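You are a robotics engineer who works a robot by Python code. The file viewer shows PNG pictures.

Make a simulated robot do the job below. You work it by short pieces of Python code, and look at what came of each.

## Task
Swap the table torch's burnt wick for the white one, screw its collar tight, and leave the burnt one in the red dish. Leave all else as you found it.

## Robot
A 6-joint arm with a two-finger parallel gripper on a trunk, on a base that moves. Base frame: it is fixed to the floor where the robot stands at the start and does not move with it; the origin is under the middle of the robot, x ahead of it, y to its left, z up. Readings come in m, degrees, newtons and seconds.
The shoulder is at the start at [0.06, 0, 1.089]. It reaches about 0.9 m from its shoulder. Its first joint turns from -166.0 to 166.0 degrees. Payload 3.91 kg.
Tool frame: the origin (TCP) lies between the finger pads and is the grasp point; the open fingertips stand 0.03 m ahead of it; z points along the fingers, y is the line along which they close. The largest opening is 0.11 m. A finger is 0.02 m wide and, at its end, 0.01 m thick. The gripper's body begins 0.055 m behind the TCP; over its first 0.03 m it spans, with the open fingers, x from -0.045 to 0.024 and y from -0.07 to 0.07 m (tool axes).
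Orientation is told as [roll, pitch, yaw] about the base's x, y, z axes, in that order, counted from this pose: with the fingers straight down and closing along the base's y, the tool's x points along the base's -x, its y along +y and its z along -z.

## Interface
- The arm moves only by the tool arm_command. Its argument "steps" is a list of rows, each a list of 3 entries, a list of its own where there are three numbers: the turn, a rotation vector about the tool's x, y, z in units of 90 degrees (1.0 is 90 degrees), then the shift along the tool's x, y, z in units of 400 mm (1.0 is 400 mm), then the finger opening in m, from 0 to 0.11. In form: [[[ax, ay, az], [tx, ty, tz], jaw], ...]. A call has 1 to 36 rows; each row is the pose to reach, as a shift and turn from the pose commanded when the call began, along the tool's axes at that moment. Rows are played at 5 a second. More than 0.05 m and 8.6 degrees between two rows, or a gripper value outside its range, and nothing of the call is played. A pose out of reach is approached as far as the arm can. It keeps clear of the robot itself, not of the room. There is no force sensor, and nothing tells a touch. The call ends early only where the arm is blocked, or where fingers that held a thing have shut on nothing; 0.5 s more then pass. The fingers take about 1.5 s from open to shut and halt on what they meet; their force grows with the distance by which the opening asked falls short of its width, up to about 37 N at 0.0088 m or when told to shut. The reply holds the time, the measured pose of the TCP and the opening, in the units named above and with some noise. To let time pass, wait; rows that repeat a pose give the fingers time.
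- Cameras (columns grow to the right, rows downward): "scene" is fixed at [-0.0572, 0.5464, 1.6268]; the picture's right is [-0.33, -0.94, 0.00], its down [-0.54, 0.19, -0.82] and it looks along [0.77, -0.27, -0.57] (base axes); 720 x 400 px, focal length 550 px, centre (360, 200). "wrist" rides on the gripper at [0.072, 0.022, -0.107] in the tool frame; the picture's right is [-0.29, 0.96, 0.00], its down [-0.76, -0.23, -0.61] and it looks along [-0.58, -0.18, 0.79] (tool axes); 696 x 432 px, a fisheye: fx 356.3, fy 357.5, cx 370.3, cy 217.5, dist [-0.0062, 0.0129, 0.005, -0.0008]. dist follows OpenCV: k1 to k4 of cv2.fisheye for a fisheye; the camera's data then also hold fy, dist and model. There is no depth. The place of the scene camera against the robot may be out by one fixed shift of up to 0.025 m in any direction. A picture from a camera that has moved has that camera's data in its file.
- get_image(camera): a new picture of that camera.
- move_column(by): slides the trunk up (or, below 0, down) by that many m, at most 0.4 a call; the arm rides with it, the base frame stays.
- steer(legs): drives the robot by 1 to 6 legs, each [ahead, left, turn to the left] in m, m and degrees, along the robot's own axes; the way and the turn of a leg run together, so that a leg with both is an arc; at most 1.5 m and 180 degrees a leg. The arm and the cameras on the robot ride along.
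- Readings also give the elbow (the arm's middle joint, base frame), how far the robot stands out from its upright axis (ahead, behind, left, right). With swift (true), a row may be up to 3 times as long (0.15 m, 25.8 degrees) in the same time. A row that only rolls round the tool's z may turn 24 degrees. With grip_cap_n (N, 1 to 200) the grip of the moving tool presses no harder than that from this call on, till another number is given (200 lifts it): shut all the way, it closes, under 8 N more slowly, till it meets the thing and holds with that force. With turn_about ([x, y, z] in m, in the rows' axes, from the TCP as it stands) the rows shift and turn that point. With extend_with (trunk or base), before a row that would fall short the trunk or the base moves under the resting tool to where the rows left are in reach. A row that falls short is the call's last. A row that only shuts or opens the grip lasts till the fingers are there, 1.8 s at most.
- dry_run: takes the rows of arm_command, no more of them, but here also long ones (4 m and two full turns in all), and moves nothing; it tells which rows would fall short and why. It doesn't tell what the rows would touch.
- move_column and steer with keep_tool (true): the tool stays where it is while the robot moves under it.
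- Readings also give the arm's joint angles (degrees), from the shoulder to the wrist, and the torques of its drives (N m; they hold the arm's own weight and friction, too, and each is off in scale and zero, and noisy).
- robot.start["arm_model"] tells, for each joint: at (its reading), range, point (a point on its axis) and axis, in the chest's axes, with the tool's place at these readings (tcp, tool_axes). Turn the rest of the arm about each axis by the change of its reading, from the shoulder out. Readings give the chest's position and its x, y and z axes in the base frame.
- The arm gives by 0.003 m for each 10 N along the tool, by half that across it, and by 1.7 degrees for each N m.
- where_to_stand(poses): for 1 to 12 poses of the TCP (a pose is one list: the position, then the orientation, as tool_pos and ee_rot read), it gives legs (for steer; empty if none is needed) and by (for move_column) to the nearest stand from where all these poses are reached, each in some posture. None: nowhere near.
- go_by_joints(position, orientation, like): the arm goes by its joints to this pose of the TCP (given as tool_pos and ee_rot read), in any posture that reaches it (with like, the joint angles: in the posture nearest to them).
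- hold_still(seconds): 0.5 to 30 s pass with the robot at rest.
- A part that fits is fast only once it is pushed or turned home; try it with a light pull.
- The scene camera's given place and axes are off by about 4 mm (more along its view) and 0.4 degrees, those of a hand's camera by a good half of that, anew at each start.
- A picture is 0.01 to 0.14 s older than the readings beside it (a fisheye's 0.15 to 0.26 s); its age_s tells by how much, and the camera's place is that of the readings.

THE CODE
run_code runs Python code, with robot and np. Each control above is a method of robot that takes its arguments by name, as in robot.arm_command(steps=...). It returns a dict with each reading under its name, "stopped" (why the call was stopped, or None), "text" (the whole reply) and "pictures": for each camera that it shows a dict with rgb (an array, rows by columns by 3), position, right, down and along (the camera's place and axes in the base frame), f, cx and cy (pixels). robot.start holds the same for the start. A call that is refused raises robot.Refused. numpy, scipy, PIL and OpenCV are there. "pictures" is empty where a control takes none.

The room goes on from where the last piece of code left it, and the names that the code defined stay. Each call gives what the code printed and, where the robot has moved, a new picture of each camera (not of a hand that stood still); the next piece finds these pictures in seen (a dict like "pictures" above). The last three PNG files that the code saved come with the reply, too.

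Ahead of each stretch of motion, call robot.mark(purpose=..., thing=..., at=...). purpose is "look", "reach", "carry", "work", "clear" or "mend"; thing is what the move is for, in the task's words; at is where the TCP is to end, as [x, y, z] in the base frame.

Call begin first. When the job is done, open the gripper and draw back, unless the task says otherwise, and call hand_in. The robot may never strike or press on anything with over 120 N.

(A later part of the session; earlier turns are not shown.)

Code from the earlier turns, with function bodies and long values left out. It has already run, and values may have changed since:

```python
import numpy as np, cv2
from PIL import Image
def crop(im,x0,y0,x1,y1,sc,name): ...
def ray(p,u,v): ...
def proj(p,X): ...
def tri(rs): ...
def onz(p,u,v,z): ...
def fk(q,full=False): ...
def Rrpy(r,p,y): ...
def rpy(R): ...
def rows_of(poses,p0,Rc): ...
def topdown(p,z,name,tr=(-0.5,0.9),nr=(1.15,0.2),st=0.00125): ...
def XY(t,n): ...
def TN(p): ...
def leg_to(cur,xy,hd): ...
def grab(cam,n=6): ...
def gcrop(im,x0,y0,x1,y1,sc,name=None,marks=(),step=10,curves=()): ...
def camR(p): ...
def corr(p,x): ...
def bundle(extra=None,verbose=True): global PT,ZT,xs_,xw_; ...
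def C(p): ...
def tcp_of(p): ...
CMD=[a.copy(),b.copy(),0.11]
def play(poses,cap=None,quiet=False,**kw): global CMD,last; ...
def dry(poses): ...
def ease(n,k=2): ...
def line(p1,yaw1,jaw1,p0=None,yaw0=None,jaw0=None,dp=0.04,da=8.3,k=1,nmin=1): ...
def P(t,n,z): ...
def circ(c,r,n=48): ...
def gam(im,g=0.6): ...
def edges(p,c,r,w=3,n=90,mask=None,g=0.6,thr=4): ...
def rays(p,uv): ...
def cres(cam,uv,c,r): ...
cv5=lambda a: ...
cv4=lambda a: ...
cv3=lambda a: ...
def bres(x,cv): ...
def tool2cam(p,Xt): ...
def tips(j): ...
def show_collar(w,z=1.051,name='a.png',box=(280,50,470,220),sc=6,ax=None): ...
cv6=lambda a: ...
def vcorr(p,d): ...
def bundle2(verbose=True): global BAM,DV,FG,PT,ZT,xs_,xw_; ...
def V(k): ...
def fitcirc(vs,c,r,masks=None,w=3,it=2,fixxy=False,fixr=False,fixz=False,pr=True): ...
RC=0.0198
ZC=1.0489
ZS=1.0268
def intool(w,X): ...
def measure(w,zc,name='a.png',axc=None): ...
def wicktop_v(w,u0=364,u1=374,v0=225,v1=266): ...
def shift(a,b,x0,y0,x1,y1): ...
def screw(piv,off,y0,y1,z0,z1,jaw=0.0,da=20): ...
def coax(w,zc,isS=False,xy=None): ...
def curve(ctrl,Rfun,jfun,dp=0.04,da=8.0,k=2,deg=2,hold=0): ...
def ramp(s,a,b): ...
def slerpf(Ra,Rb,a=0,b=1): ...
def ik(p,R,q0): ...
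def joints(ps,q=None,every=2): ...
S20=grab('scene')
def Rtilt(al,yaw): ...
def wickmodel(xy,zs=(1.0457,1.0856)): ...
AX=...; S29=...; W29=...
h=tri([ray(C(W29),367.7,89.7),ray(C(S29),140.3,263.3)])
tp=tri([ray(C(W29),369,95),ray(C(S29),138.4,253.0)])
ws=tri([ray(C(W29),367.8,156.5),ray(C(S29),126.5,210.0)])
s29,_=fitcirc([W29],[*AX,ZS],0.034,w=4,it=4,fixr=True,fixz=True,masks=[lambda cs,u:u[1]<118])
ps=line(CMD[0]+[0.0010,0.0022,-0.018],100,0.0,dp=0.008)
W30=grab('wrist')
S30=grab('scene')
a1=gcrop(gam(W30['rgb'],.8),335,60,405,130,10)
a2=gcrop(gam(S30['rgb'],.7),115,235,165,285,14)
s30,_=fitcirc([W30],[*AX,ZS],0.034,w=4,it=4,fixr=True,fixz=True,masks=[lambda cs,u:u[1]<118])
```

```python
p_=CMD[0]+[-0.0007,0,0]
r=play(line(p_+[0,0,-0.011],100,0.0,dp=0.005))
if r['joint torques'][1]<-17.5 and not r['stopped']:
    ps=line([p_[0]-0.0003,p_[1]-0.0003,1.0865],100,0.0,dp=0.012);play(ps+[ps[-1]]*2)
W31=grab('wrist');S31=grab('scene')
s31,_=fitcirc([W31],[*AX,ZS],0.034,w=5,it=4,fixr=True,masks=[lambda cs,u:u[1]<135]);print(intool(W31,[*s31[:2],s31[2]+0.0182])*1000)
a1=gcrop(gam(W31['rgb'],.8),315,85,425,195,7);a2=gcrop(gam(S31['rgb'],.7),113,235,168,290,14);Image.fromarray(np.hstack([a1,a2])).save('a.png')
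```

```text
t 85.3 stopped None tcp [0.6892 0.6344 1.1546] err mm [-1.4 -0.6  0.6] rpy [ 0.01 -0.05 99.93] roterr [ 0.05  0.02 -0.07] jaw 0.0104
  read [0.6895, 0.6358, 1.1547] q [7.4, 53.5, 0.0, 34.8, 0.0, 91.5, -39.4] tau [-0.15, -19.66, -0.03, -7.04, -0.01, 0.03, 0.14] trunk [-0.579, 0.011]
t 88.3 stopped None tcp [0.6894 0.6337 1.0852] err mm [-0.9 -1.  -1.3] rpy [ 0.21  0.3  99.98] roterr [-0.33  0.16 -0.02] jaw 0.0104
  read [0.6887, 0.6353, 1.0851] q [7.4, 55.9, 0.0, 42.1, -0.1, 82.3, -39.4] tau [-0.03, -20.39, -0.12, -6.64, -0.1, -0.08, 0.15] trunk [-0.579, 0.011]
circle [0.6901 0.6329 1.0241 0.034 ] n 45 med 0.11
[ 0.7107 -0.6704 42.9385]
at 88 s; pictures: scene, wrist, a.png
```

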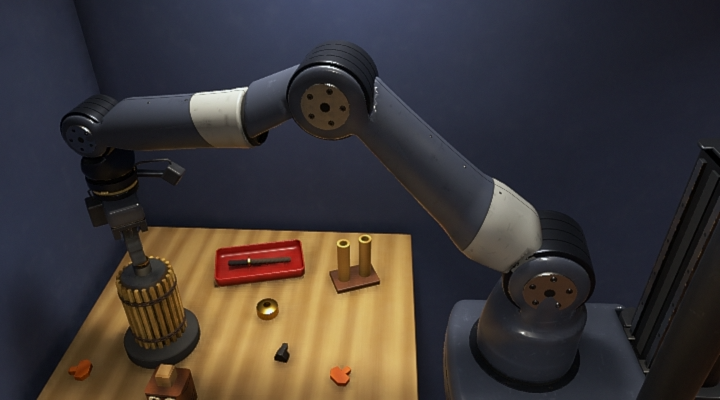

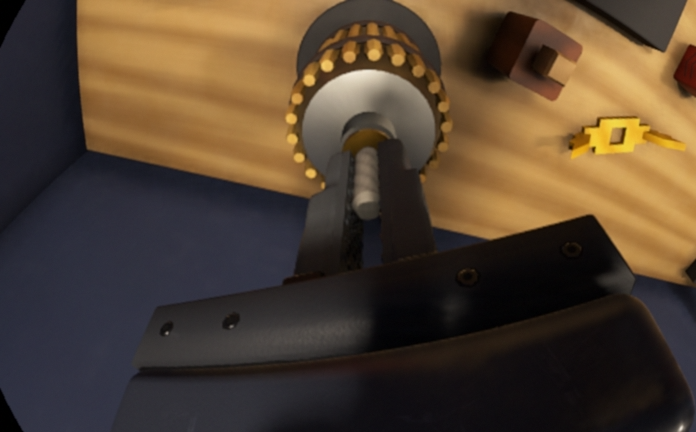

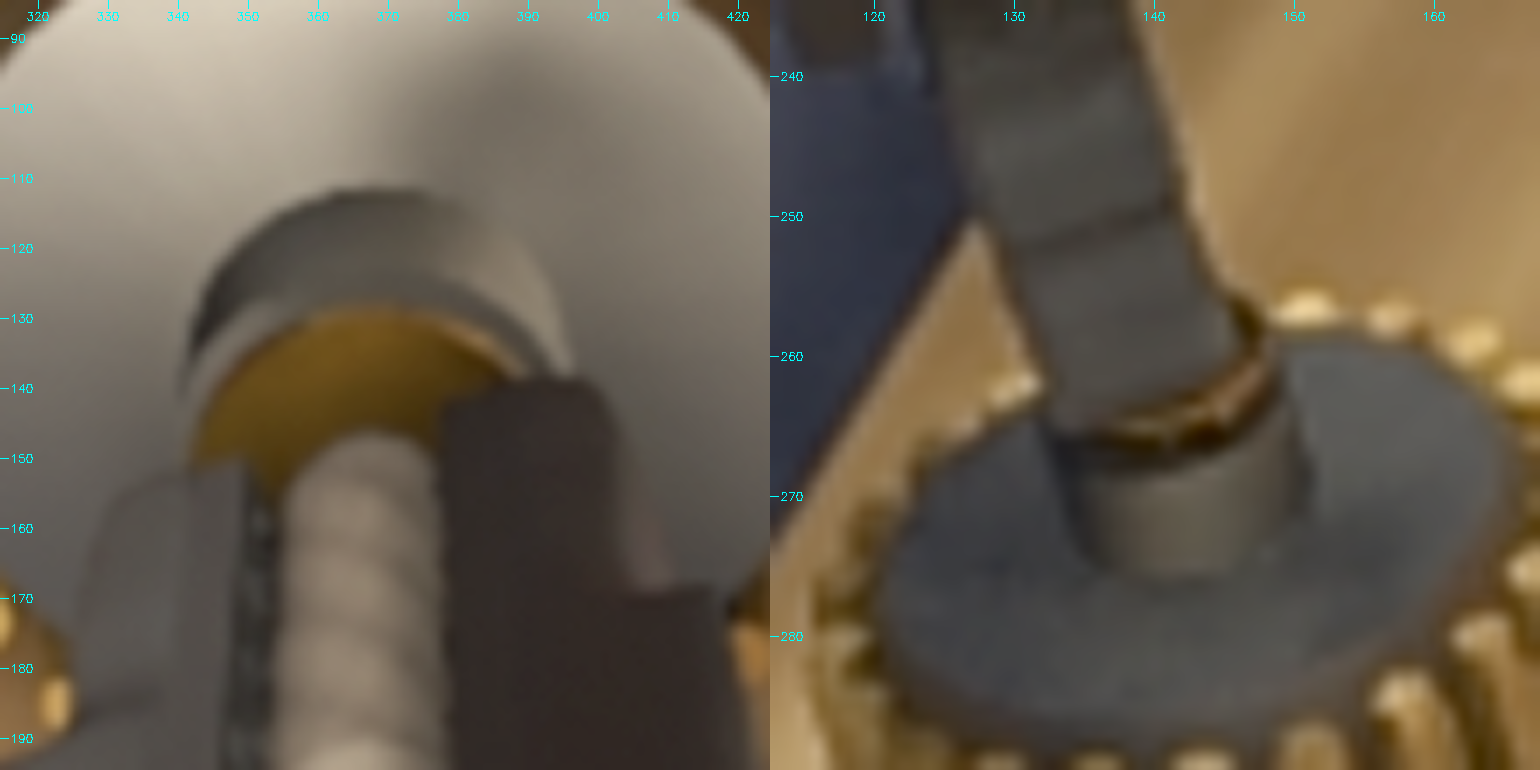

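```python
p_=CMD[0]+[-0.0002,0.0003,-0.0034]
play([(p_+[0,0,0.0015],CMD[1],0.0),(p_,CMD[1],0.0),(p_,CMD[1],0.0)])
robot.mark(purpose="clear",thing="white wick",at=(p_+[0,0,0.05]).tolist())
play([(p_,CMD[1],0.034)])
PT_TORCH_CMD=p_.copy()
W32=grab('wrist');S32=grab('scene')
PK=np.array([0.6958,0.4439,0.8897])
def yawf(y0,y1,a=0,b=1): return lambda s:Rrpy(0,0,y0+(y1-y0)*ramp(s,a,b))
ps=[(p_+[0,0,dz],CMD[1],0.04) for dz in (0.008,0.024,0.042)]
ps+=curve([ps[-1][0],p_+[0,0,0.066],P(0.45,0.73,1.14),np.r_[PK[:2],1.08],PK+[0,0,0.035]],yawf(100,210,0,0.97),lambda s:0.04+0.018*ramp(s,0,0.5),hold=2,k=1,da=8.4)
q=joints(ps);t=dry(ps);print(t)
a1=gcrop(gam(W32['rgb'],.8),305,85,435,225,6);a2=gcrop(gam(S32['rgb'],.7),113,230,168,290,14);Image.fromarray(np.hstack([a1,a2])).save('b.png')
if t=='every row is in reach':
    robot.mark(purpose="reach",thing="collar",at=PK.tolist())
    play(ps);YAW=210
    W33=grab('wrist');S33=grab('scene')
    c33,_=fitcirc([W33],[*PK[:2],ZT+0.017],RC,w=5,it=4,fixr=True);print(intool(W33,c33[:3])*1000)
    c33z,_=fitcirc([W33],[*PK[:2],ZT+0.017],RC,w=5,it=4,fixr=True,fixz=True);print(intool(W33,c33z[:3])*1000)
    gcrop(gam(W33['rgb'],.7),290,70,450,220,6,'a.png',curves=[proj(C(W33),circ(c33[:3],RC))]);gcrop(gam(S33['rgb'],.8),113,230,168,290,14,'c.png')
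```

```text
t 89.4 stopped None tcp [0.6904 0.6337 1.0842] err mm [ 0.3 -1.3  1.1] rpy [ 0.07  0.2  99.92] roterr [-0.21  0.04 -0.08] jaw 0.0104
  read [0.6891, 0.635, 1.0831] q [7.4, 56.0, 0.0, 42.4, -0.1, 81.7, -39.4] tau [0.11, -19.56, 0.2, -6.67, -0.07, 0.02, 0.15] trunk [-0.579, 0.011]
t 90.2 stopped None tcp [0.6892 0.6349 1.084 ] err mm [-0.9 -0.1  0.9] rpy [ 0.09  0.23 99.88] roterr [-0.24  0.05 -0.12] jaw 0.0334
  read [0.6895, 0.6353, 1.0828] q [7.3, 56.1, 0.0, 42.4, -0.1, 81.8, -39.3] tau [-0.18, -19.96, 0.01, -6.47, 0.0, -0.04, 0.1] trunk [-0.579, 0.011]
0 [0.397 0.85  1.091] [  7.  56.   0.  41.  -0.  83. -39.] 9e-15
2 [0.397 0.85  1.125] [  7.  55.   0.  37.  -0.  88. -39.] 7e-24
4 [0.408 0.825 1.144] [  9.  50.   0.  44.  -0.  87. -52.] 8e-20
6 [0.428 0.78  1.144] [ 11.  42.   0.  56.  -0.  81. -70.] 3e-21
8 [0.447 0.737 1.133] [ 14.  37.   0.  67.  -0.  76. -88.] 1e-22
10 [0.464 0.7   1.107] [  17.   34.    0.   77.   -0.   69. -106.] 3e-23
12 [0.471 0.684 1.062] [  19.   36.    0.   83.   -0.   62. -122.] 1e-23
14 [0.474 0.678 1.014] [  19.   40.    0.   86.   -0.   54. -137.] 4e-24
16 [0.475 0.676 0.965] [  20.   45.    0.   88.   -0.   48. -153.] 6e-25
18 [0.475 0.675 0.925] [  20.   50.    0.   88.   -0.   42. -162.] 1e-28
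20 [0.475 0.675 0.925] [  20.   50.    0.   88.   -0.   42. -162.] 1e-28
every row is in reach
t 94.9 stopped None tcp [0.6943 0.444  0.9263] err mm [-1.5  0.1  1.6] rpy [  -0.16    0.04 -149.99] roterr [0.16 0.05 0.01] jaw 0.058
  read [0.6951, 0.4443, 0.9256] q [19.7, 49.2, 0.0, 88.5, 0.1, 42.2, -161.9] tau [-0.66, -15.71, -0.13, -4.22, -0.05, 0.05, 0.18] trunk [-0.579, 0.011]
circle [0.6946 0.4433 0.8774 0.0198] n 83 med 0.15
[-0.1506  0.8851 48.9015]
circle [0.6937 0.4431 0.8758 0.0198] n 83 med 0.32
[-1.0123  0.5797 50.5317]
at 95 s; pictures: scene, wrist, b.png, a.png, c.png
```

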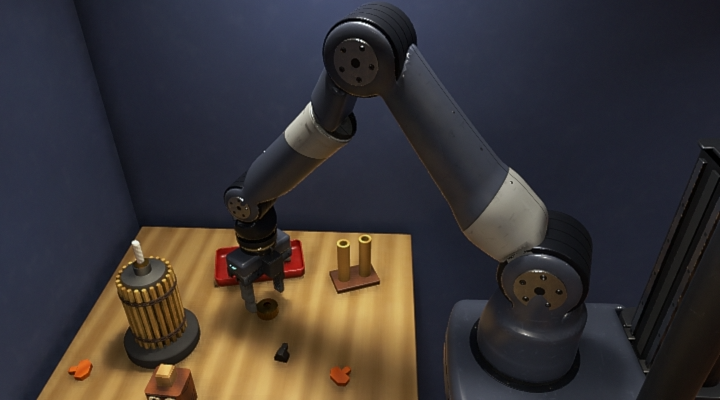

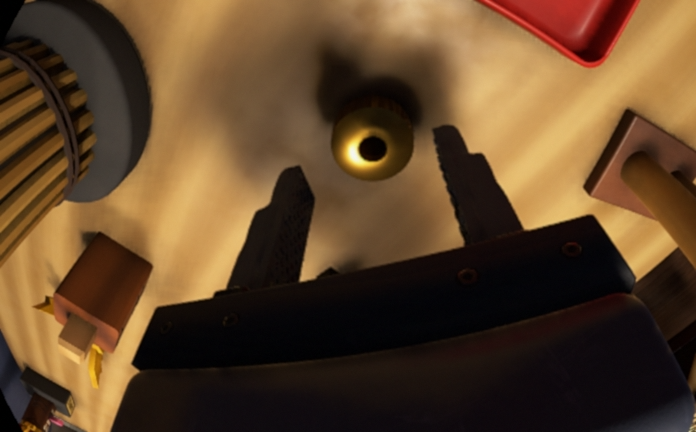

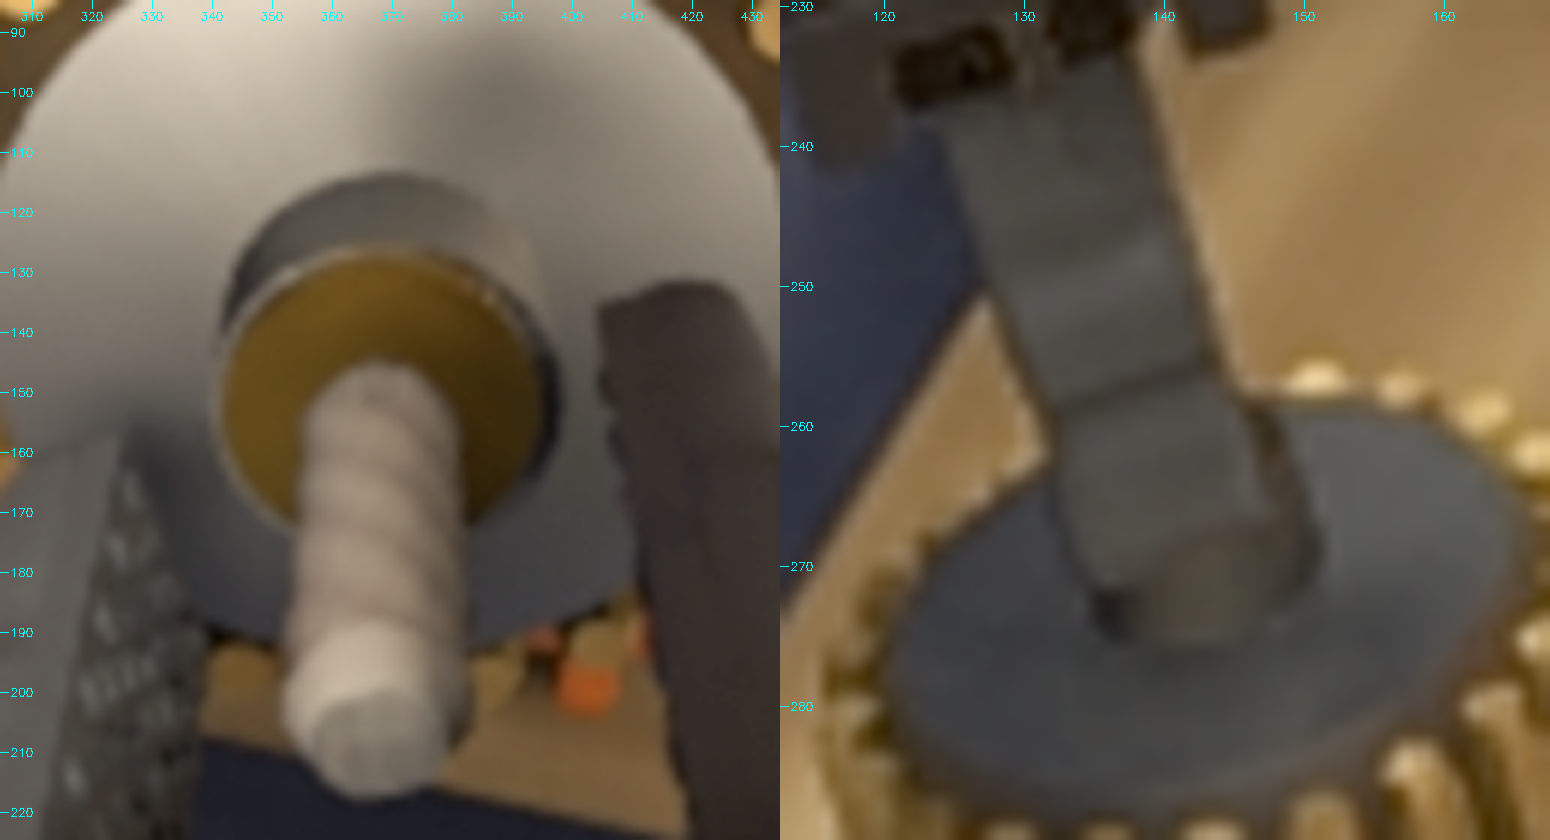

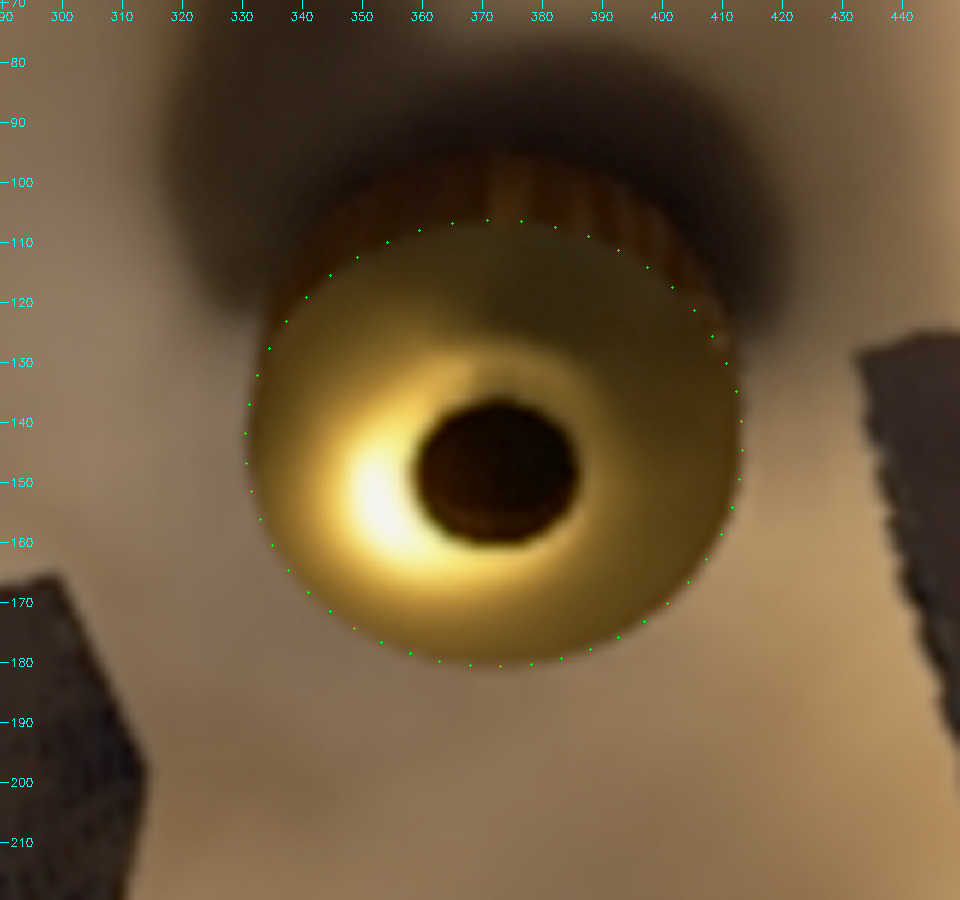

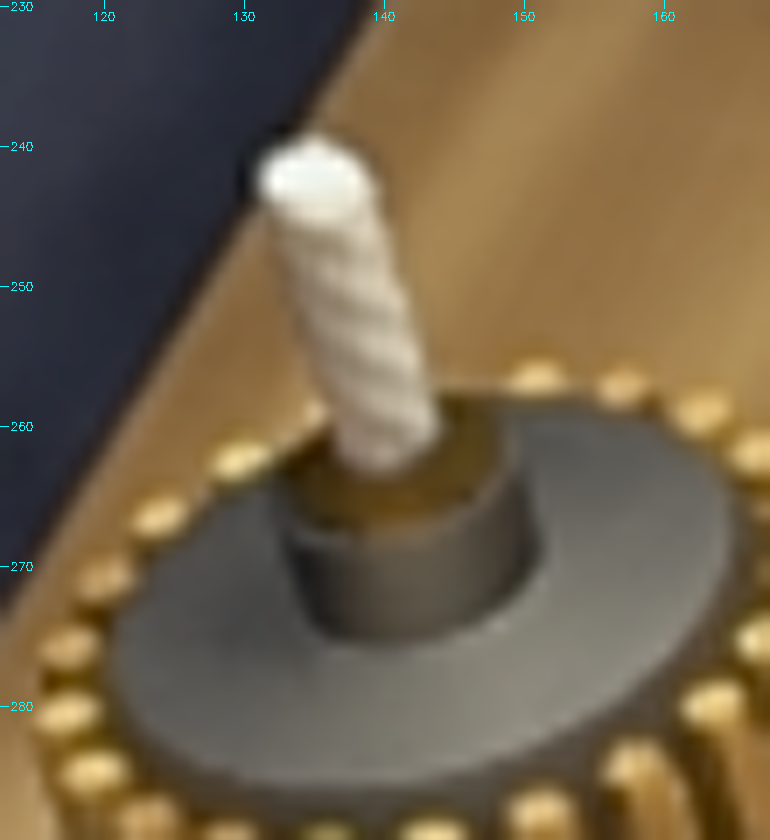

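```python
p_=CMD[0]+CMD[1]@np.array([-0.0002,0.0011,0.0338])
ps=line(p_,210,0.048,dp=0.014);ps+=[ps[-1],(p_,CMD[1],0.0)]
play(ps,cap=200)
W34=grab('wrist');c34,_=fitcirc([W34],[*tcp_of(W34)[0][:2],ZT+0.018],RC,w=5,it=4,fixr=True);print(intool(W34,c34[:3])*1000)
s32,_=fitcirc([W32],[*AX,ZS],0.034,w=5,it=4,fixr=True,masks=[lambda cs,u:u[1]<130 or (u[1]>180 and (340<u[0]<352 or 386<u[0]<410))]);print(intool(W32,s32[:3])*1000)
w32,_=fitcirc([W32],[*s32[:2],s32[2]+0.02],0.012,w=2,it=3,fixz=True,masks=[lambda cs,u:u[1]<170]);print(intool(W32,w32[:3])*1000)
print(intool(W32,onz(C(W32),367.7,208.8,s32[2]+0.0605))*1000)
if 0.037<last['gripper_width']<0.042:
    HOV=np.array([0.6902,0.6333,1.128])
    robot.mark(purpose="carry",thing="collar",at=[0.690,0.632,1.069])
    ps=curve([p_,p_+[0,0,0.21],P(0.44,0.75,1.155),HOV+[0,0,0.025],HOV],yawf(210,225,0.1,0.9),lambda s:0.0,hold=2)
    print([TN(p[0]).round(3).tolist() for p in ps]);t=dry(ps);print(t)
    if t=='every row is in reach':
        play(ps);YAW=225
        W35=grab('wrist');S35=grab('scene')
        def held(w,S,name='a.png'):
            a,R=tcp_of(w)
            s_,_=fitcirc([w],[*AX,ZS],0.034,w=5,it=4,fixr=True,pr=False,masks=[lambda cs,u:u[1]<126 or (u[0]<318 and u[1]<155)])
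            sz,_=fitcirc([w],[*AX,ZS],0.034,w=5,it=4,fixr=True,fixz=True,pr=False,masks=[lambda cs,u:u[1]<126 or (u[0]<318 and u[1]<155)])
            c_,_=fitcirc([w],a+R@[0,0,0.015],RC,w=5,it=4,fixr=True,pr=False,masks=[lambda cs,u:not(cs<0 and 350<u[0]<392)])
            print('shoulder',s_[:3],sz[:3],'collar',c_[:3],'in tool',(intool(w,c_[:3])*1000).round(1),'collar-torch mm',((c_-s_)[:3]*1000).round(1),((c_-sz)[:3]*1000).round(1))
            a1=gcrop(gam(w['rgb'],.6),285,30,455,270,4,curves=[proj(C(w),circ(x[:3],x[3])) for x in (sz,c_)]);a2=gcrop(gam(S['rgb'],.7),108,215,172,295,12)
            Image.fromarray(np.hstack([a1,a2])).save(name);return s_,sz,c_
        held(W35,S35)
```

```text
t 96.9 stopped None tcp [0.6945 0.4427 0.8915] err mm [-1.7 -0.1  0.6] rpy [   0.05   -0.31 -149.99] roterr [-0.19  0.24  0.01] jaw 0.0396
  read [0.6949, 0.444, 0.8923] q [19.9, 53.5, 0.0, 88.1, 0.0, 38.4, -162.0] tau [-0.25, -16.97, -0.13, -3.91, 0.01, -0.03, 0.16] trunk [-0.579, 0.011]
circle [0.6937 0.4426 0.8761 0.0198] n 83 med 0.25
[-0.742  -0.3153 15.3781]
circle [0.6894 0.6338 1.0273 0.034 ] n 49 med 0.12
[ 0.9149 -0.1605 56.7121]
circle [0.6888 0.6323 1.0473 0.0125] n 65 med 0.23
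[ 2.3922  0.7158 36.7192]
[ 1.3342 -0.5286 -3.7874]
[[0.476, 0.674, 0.903], [0.476, 0.675, 0.928], [0.475, 0.676, 0.966], [0.474, 0.678, 1.003], [0.472, 0.682, 1.04], [0.469, 0.688, 1.077], [0.464, 0.7, 1.112], [0.452, 0.725, 1.136], [0.437, 0.757, 1.149], [0.423, 0.79, 1.154], [0.408, 0.825, 1.151], [0.399, 0.845, 1.14], [0.398, 0.848, 1.128], [0.398, 0.848, 1.128], [0.398, 0.848, 1.128]]
every row is in reach
t 100.0 stopped None tcp [0.6893 0.633  1.127 ] err mm [-0.9 -0.3 -1. ] rpy [   0.1     0.12 -135.07] roterr [ 0.01 -0.15 -0.07] jaw 0.0396
  read [0.6889, 0.6348, 1.1261] q [7.4, 53.7, 0.0, 39.1, 0.0, 87.1, -164.4] tau [0.17, -20.24, 0.11, -6.68, 0.03, -0.1, 0.07] trunk [-0.579, 0.011]
shoulder [0.6897 0.6317 1.0273] [0.6897 0.6317 1.0268] collar [0.688  0.6324 1.1109] in tool [-1.4 -0.5 16.2] collar-torch mm [-1.7  0.7 83.6] [-1.6  0.7 84.1]
at 100 s; pictures: scene, wrist, a.png
```

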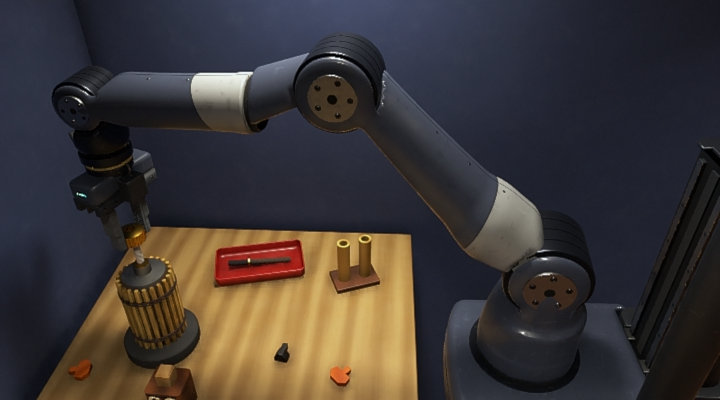

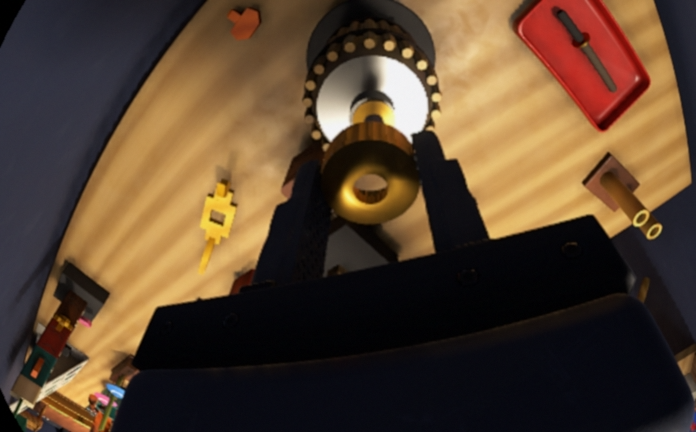

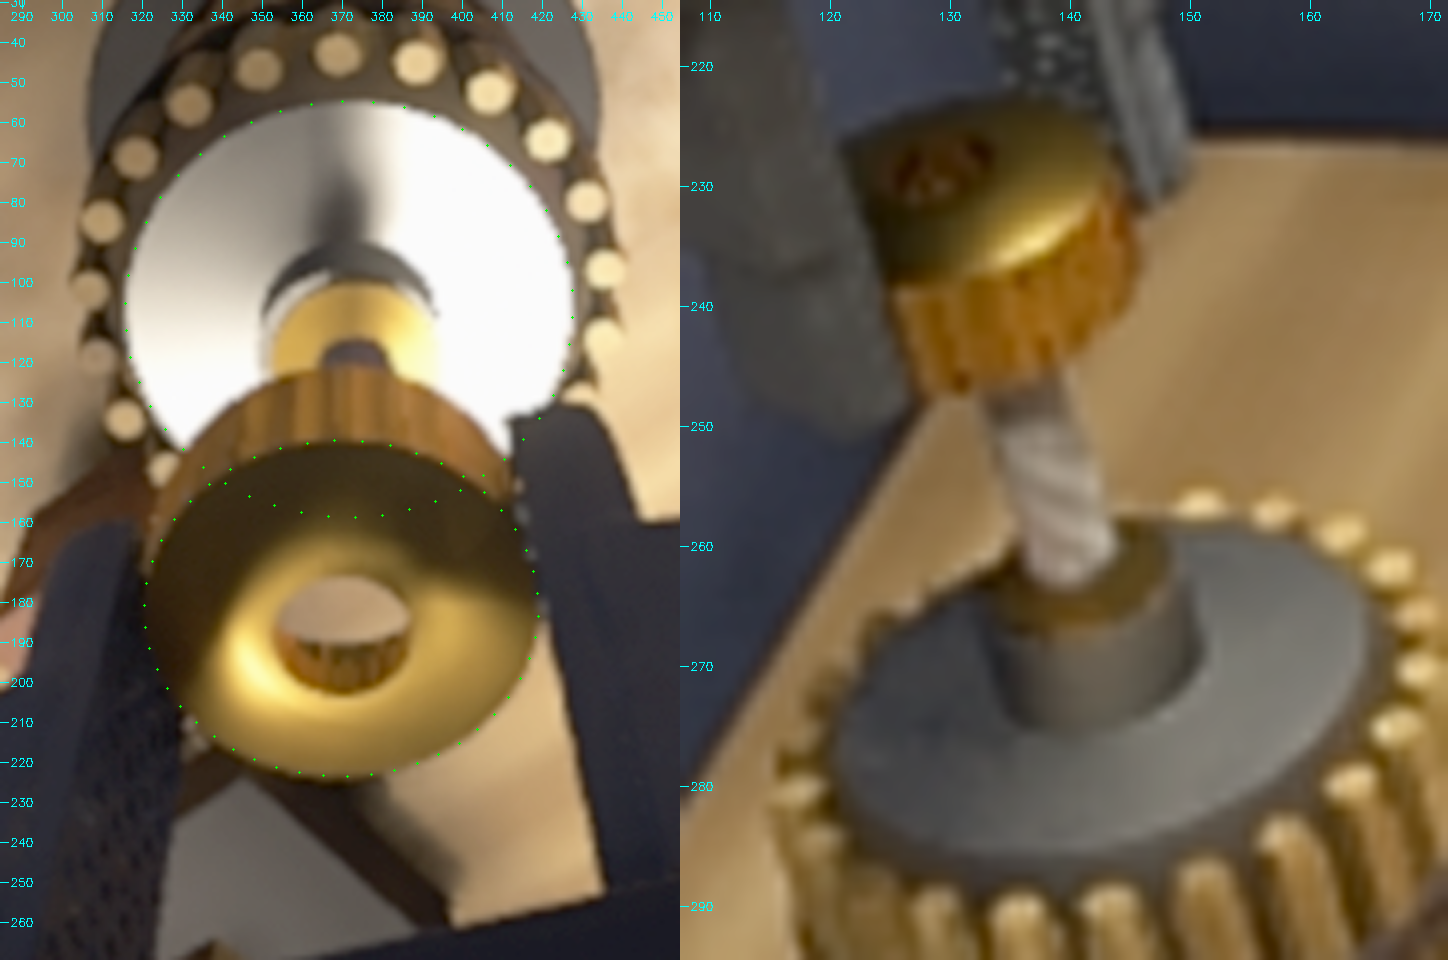

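```python
ps=line(CMD[0]+[0.0012,-0.0011,-0.017],225,0.0,dp=0.008);play(ps+[ps[-1]]*2)
W36=grab('wrist');S36=grab('scene');held(W36,S36);
```

```text
t 101.3 stopped None tcp [0.6902 0.6323 1.1107] err mm [-1.2  0.1 -0.3] rpy [  -0.02    0.19 -135.  ] roterr [ 0.15 -0.12  0.  ] jaw 0.0396
  read [0.6899, 0.6329, 1.1107] q [7.5, 54.2, 0.0, 40.8, 0.0, 84.8, -164.5] tau [-0.41, -20.05, -0.18, -7.28, -0.05, 0.01, 0.1] trunk [-0.579, 0.011]
shoulder [0.6887 0.6325 1.0269] [0.6886 0.6325 1.0268] collar [0.689  0.6319 1.0947] in tool [-1.3 -0.5 16. ] collar-torch mm [ 0.3 -0.6 67.8] [ 0.3 -0.6 67.9]
at 101 s; pictures: scene, wrist, a.png
```

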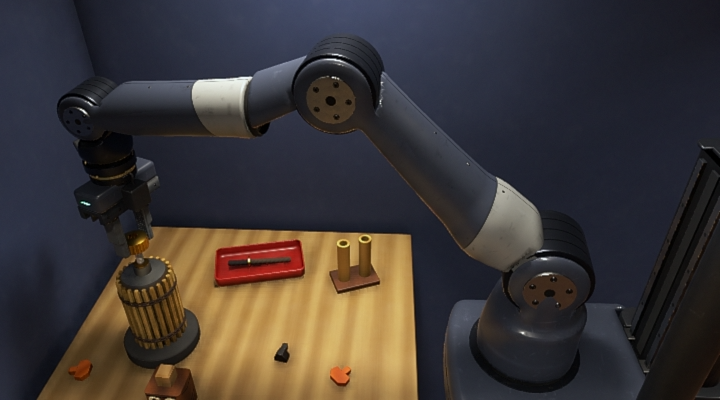

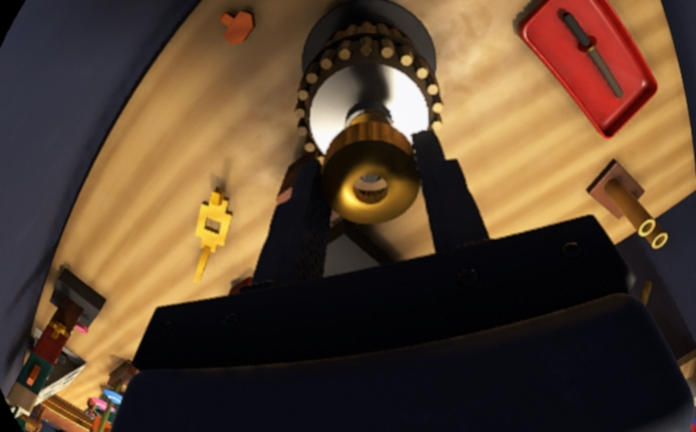

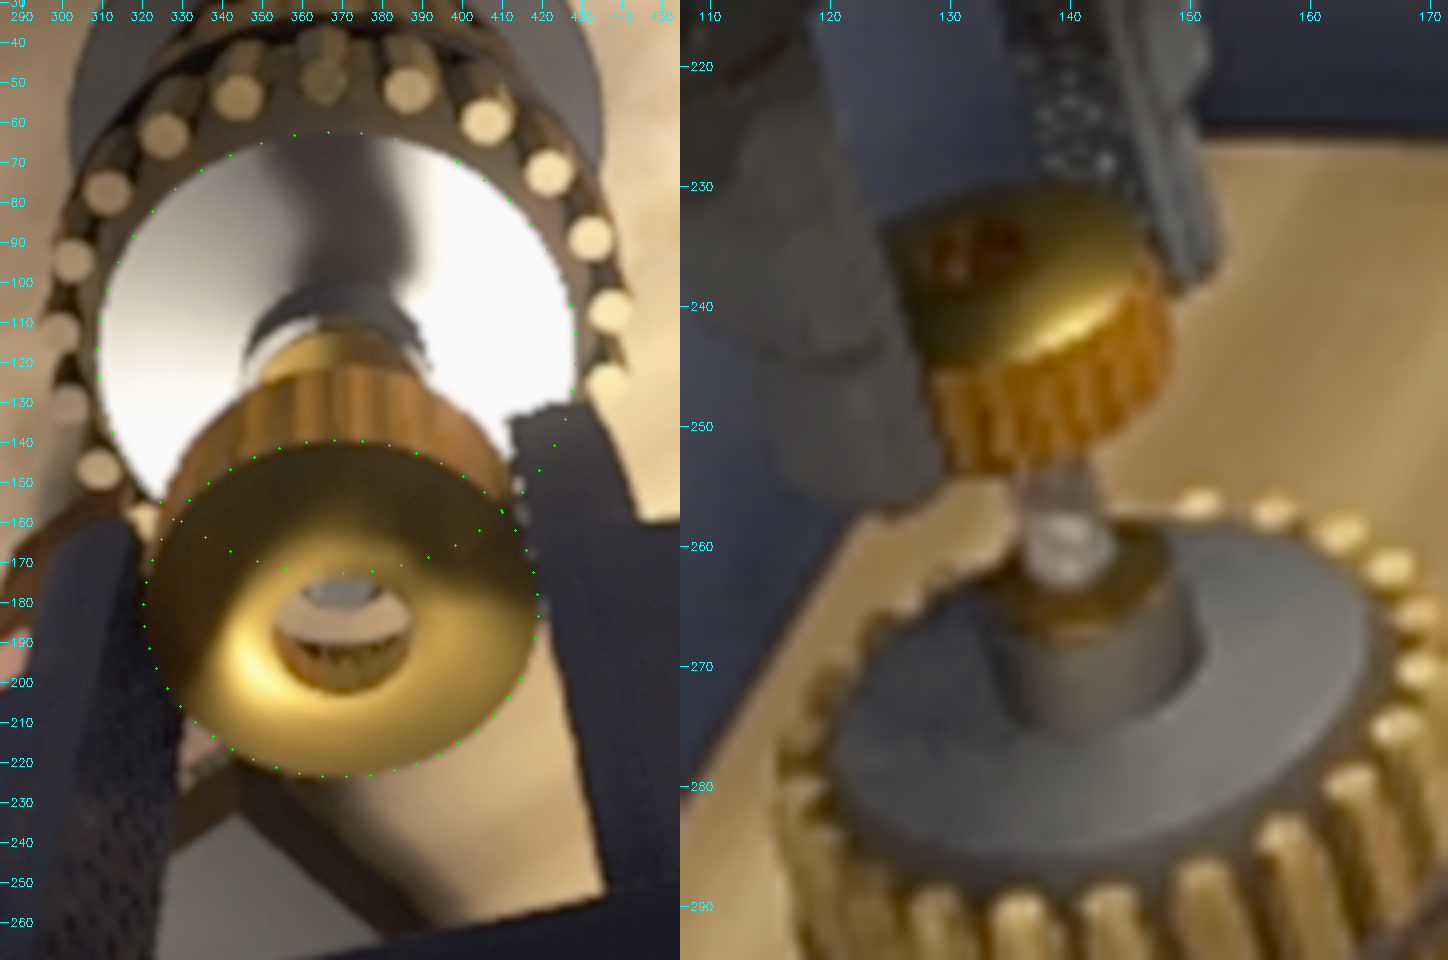

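```python
r=play(line(CMD[0]+[-0.0002,0.0001,-0.010],225,0.0,dp=0.005))
if r['joint torques'][1]<-18 and not r['stopped']:
    ps=line([CMD[0][0]-0.0001,CMD[0][1]+0.0002,1.0825],225,0.0,dp=0.008);play(ps+[ps[-1]]*2)
W37=grab('wrist');S37=grab('scene');h37=held(W37,S37);
```

```text
t 102.5 stopped None tcp [0.6901 0.6306 1.1017] err mm [-1.1 -1.7  0.7] rpy [   0.04    0.07 -135.02] roterr [ 0.02 -0.07 -0.02] jaw 0.0396
  read [0.6905, 0.6311, 1.1006] q [7.6, 54.5, 0.0, 42.1, 0.0, 83.2, -164.6] tau [-0.09, -19.98, -0.12, -6.62, -0.05, -0.11, 0.16] trunk [-0.579, 0.011]
t 103.8 stopped None tcp [0.6899 0.6322 1.0824] err mm [-1.2 -0.3 -0.1] rpy [   0.07    0.14 -135.03] roterr [ 0.05 -0.15 -0.03] jaw 0.0396
  read [0.6901, 0.6332, 1.0822] q [7.6, 55.4, 0.0, 43.6, 0.0, 80.8, -164.6] tau [0.03, -20.15, -0.08, -6.88, 0.0, -0.04, 0.15] trunk [-0.579, 0.011]
shoulder [0.6878 0.6322 1.0277] [0.6876 0.6322 1.0268] collar [0.6887 0.6316 1.0662] in tool [-1.3 -0.5 16.1] collar-torch mm [ 0.9 -0.6 38.5] [ 1.1 -0.5 39.4]
at 104 s; pictures: scene, wrist, a.png
```

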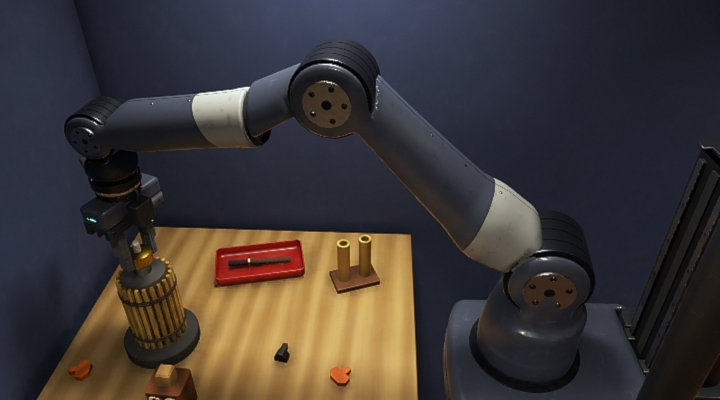

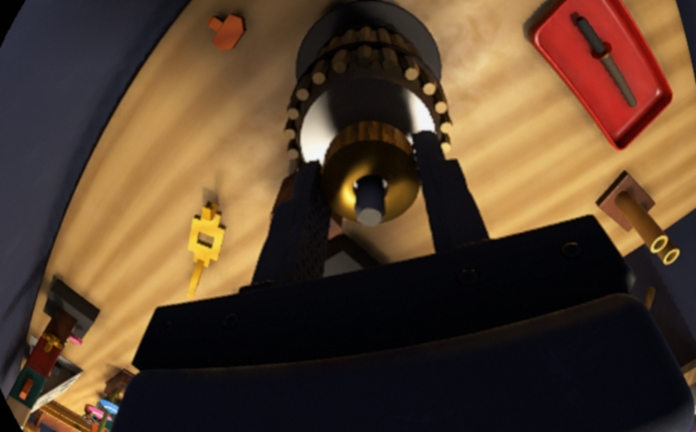

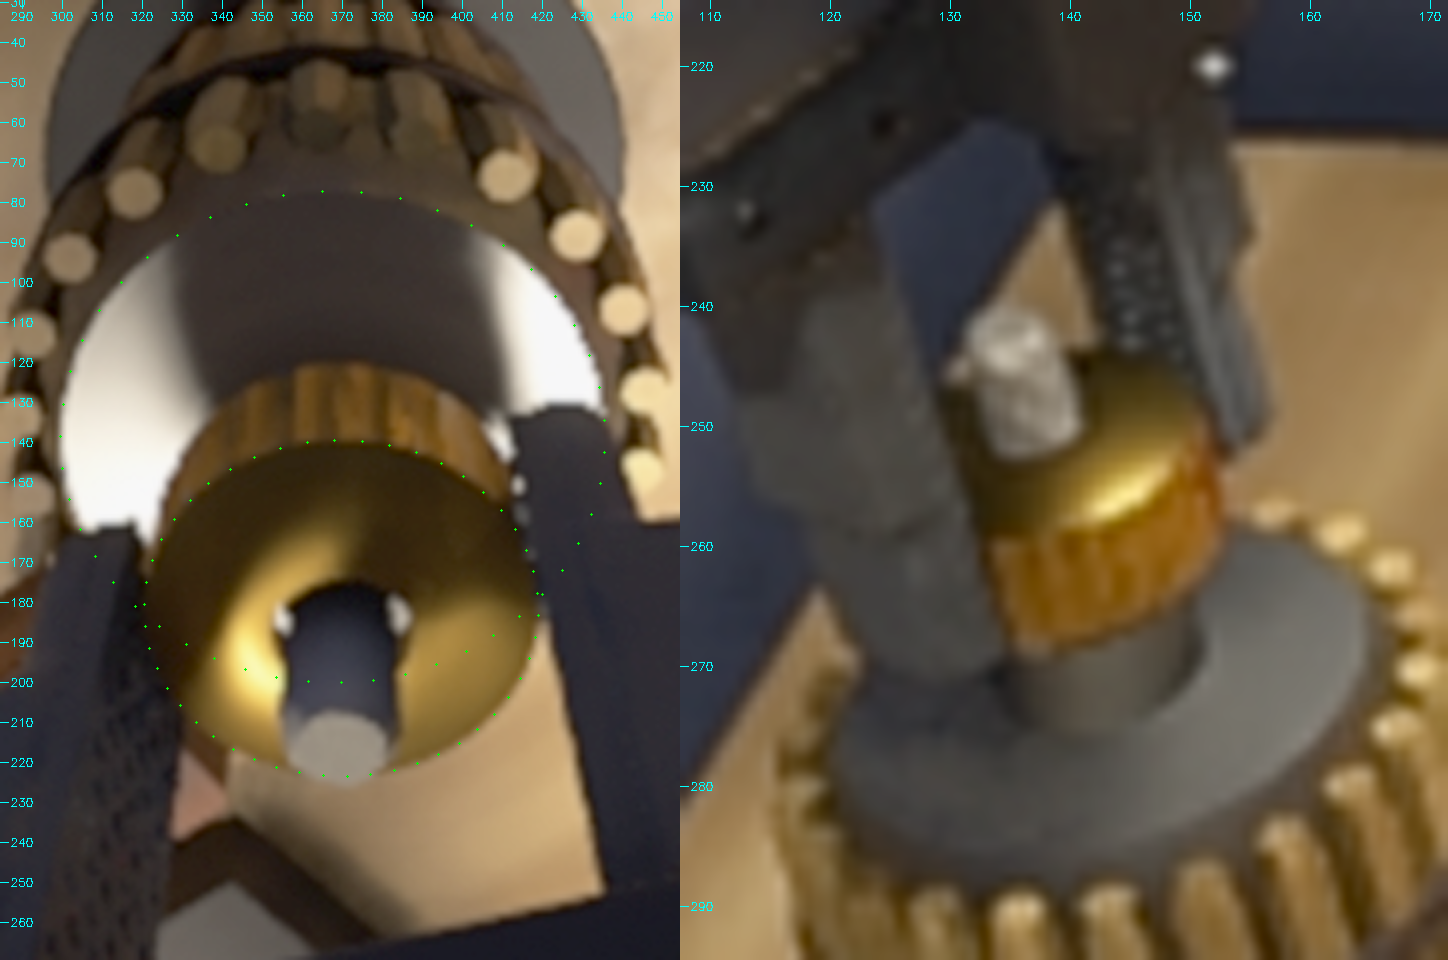

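```python
p_=CMD[0]+[-0.0010,0.0004,-0.001]
r=play([(p_,CMD[1],0.0)]+line([*p_[:2],1.074],225,0.0,p0=p_,dp=0.003))
if r['joint torques'][1]<-18 and not r['stopped']:
    ps=line([*p_[:2],1.068],225,0.0,dp=0.003);play(ps+[ps[-1]]*2)
W38=grab('wrist');S38=grab('scene');h38=held(W38,S38);print(coax(W38,ZC+0.0055))
```

```text
t 105.2 stopped None tcp [0.6908 0.6325 1.0744] err mm [ 0.7 -0.4  0.4] rpy [   0.02    0.13 -135.16] roterr [ 0.07 -0.1  -0.16] jaw 0.0396
  read [0.6898, 0.634, 1.0738] q [7.5, 55.8, 0.0, 44.3, 0.0, 79.7, -164.5] tau [-0.44, -19.75, -0.03, -6.61, -0.05, -0.1, 0.13] trunk [-0.579, 0.011]
t 106.5 stopped None tcp [0.6891 0.6321 1.07  ] err mm [-1.  -0.8  2. ] rpy [   0.04    0.01 -135.06] roterr [-0.02 -0.03 -0.06] jaw 0.0396
  read [0.6895, 0.634, 1.0702] q [7.5, 56.1, 0.0, 44.4, 0.0, 79.3, -164.5] tau [-0.78, -17.59, -0.22, -5.84, 0.16, -0.21, 0.15] trunk [-0.579, 0.011]
shoulder [0.6883 0.6316 1.0273] [0.6882 0.6316 1.0268] collar [0.6878 0.6316 1.0538] in tool [-1.3 -0.6 16.2] collar-torch mm [-0.5 -0.  26.5] [-0.4 -0.  27. ]
[0.6881 0.6317 1.0268 0.0274]
at 107 s; pictures: scene, wrist, a.png
```

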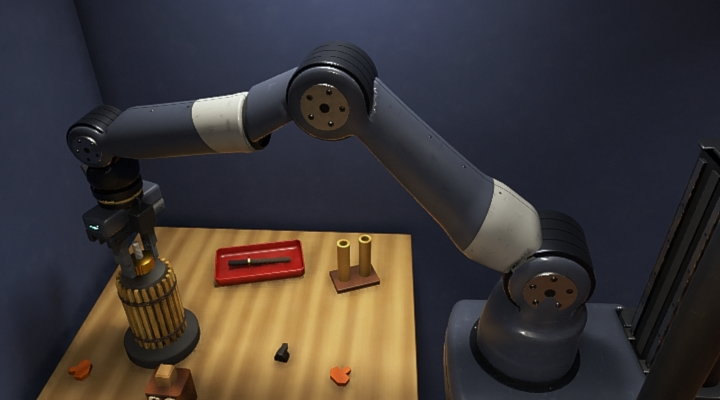

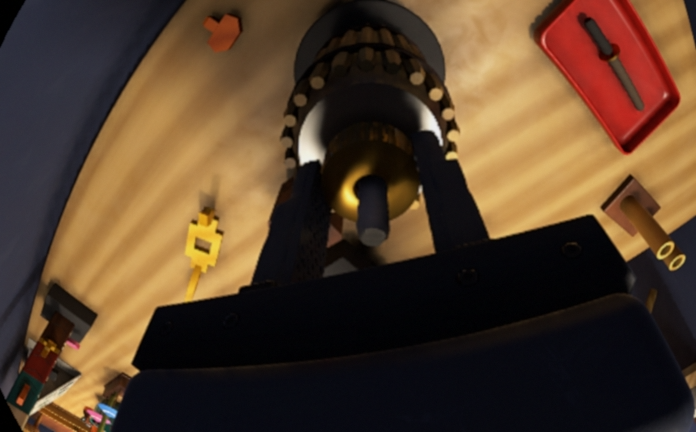

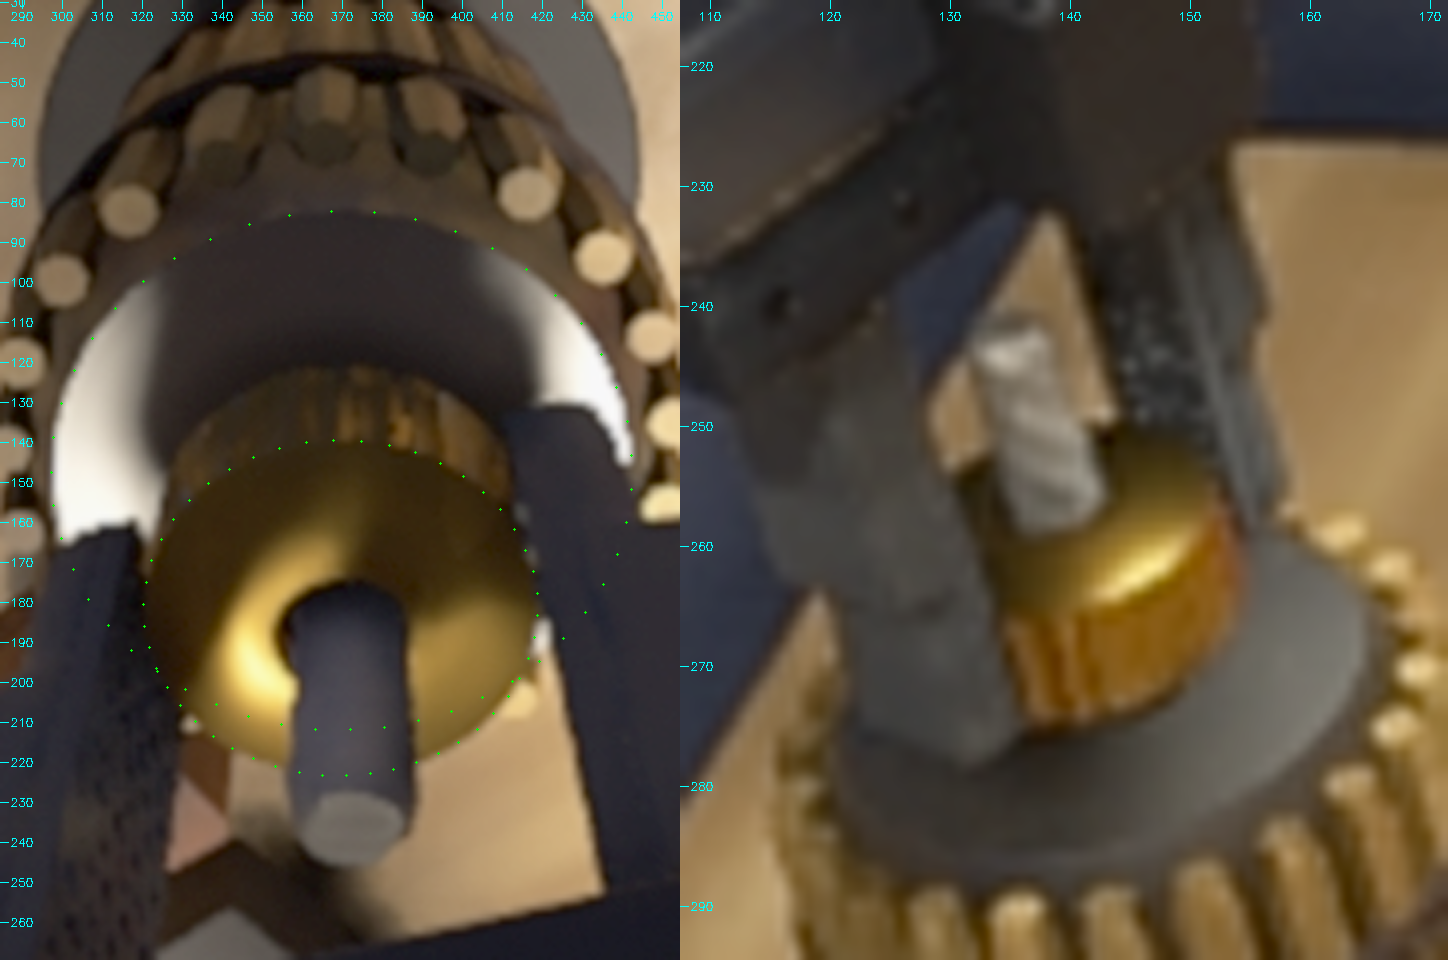

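```python
robot.mark(purpose="work",thing="collar",at=[0.689,0.632,1.064])
off=np.array([-0.0009,-0.0001]);piv=(CMD[0]+CMD[1]@np.r_[off,0])[:2]+[0.0002,-0.0001]
R=Rrpy(0,0,220)
ps=[(np.r_[piv,1.0674]-R@np.r_[off,0],R,0.0)]+screw(piv,off,220,-102,1.0674,1.0658,da=17);ps+=[ps[-1]]*2
play(ps);YAW=-102
W39=grab('wrist');S39=grab('scene');measure(W39,ZC+0.004);print(coax(W39,ZC+0.004))
def torchmove(S): print('bamboo',shift(S20['rgb'],S['rgb'],135,310,170,332),'base',shift(S20['rgb'],S['rgb'],180,330,205,362))
torchmove(S39)
```

```text
t 111.2 stopped None tcp [0.6898 0.6314 1.0681] err mm [-0.  -1.7  2.3] rpy [  -0.01   -0.12 -101.85] roterr [-0.12  0.04  0.15] jaw 0.0396
  read [0.6898, 0.6341, 1.0679] q [7.5, 56.3, 0.0, 44.4, 0.0, 79.3, 162.2] tau [-0.44, -17.91, -0.14, -5.86, 0.21, -0.23, 0.22] trunk [-0.579, 0.011]
shoulder [0.6886 0.6301 1.0242] in tool mm [-1.4 -0.9 43.9] | collar [0.6891 0.6303 1.052 ] in tool [-1.2 -0.5 16.1] rel [ 0.5  0.2 27.8]
[0.6892 0.6304 1.0265 0.0256]
bamboo [-0.15 -0.07] base [-0.07 -0.03]
at 111 s; pictures: scene, wrist, a.png
```

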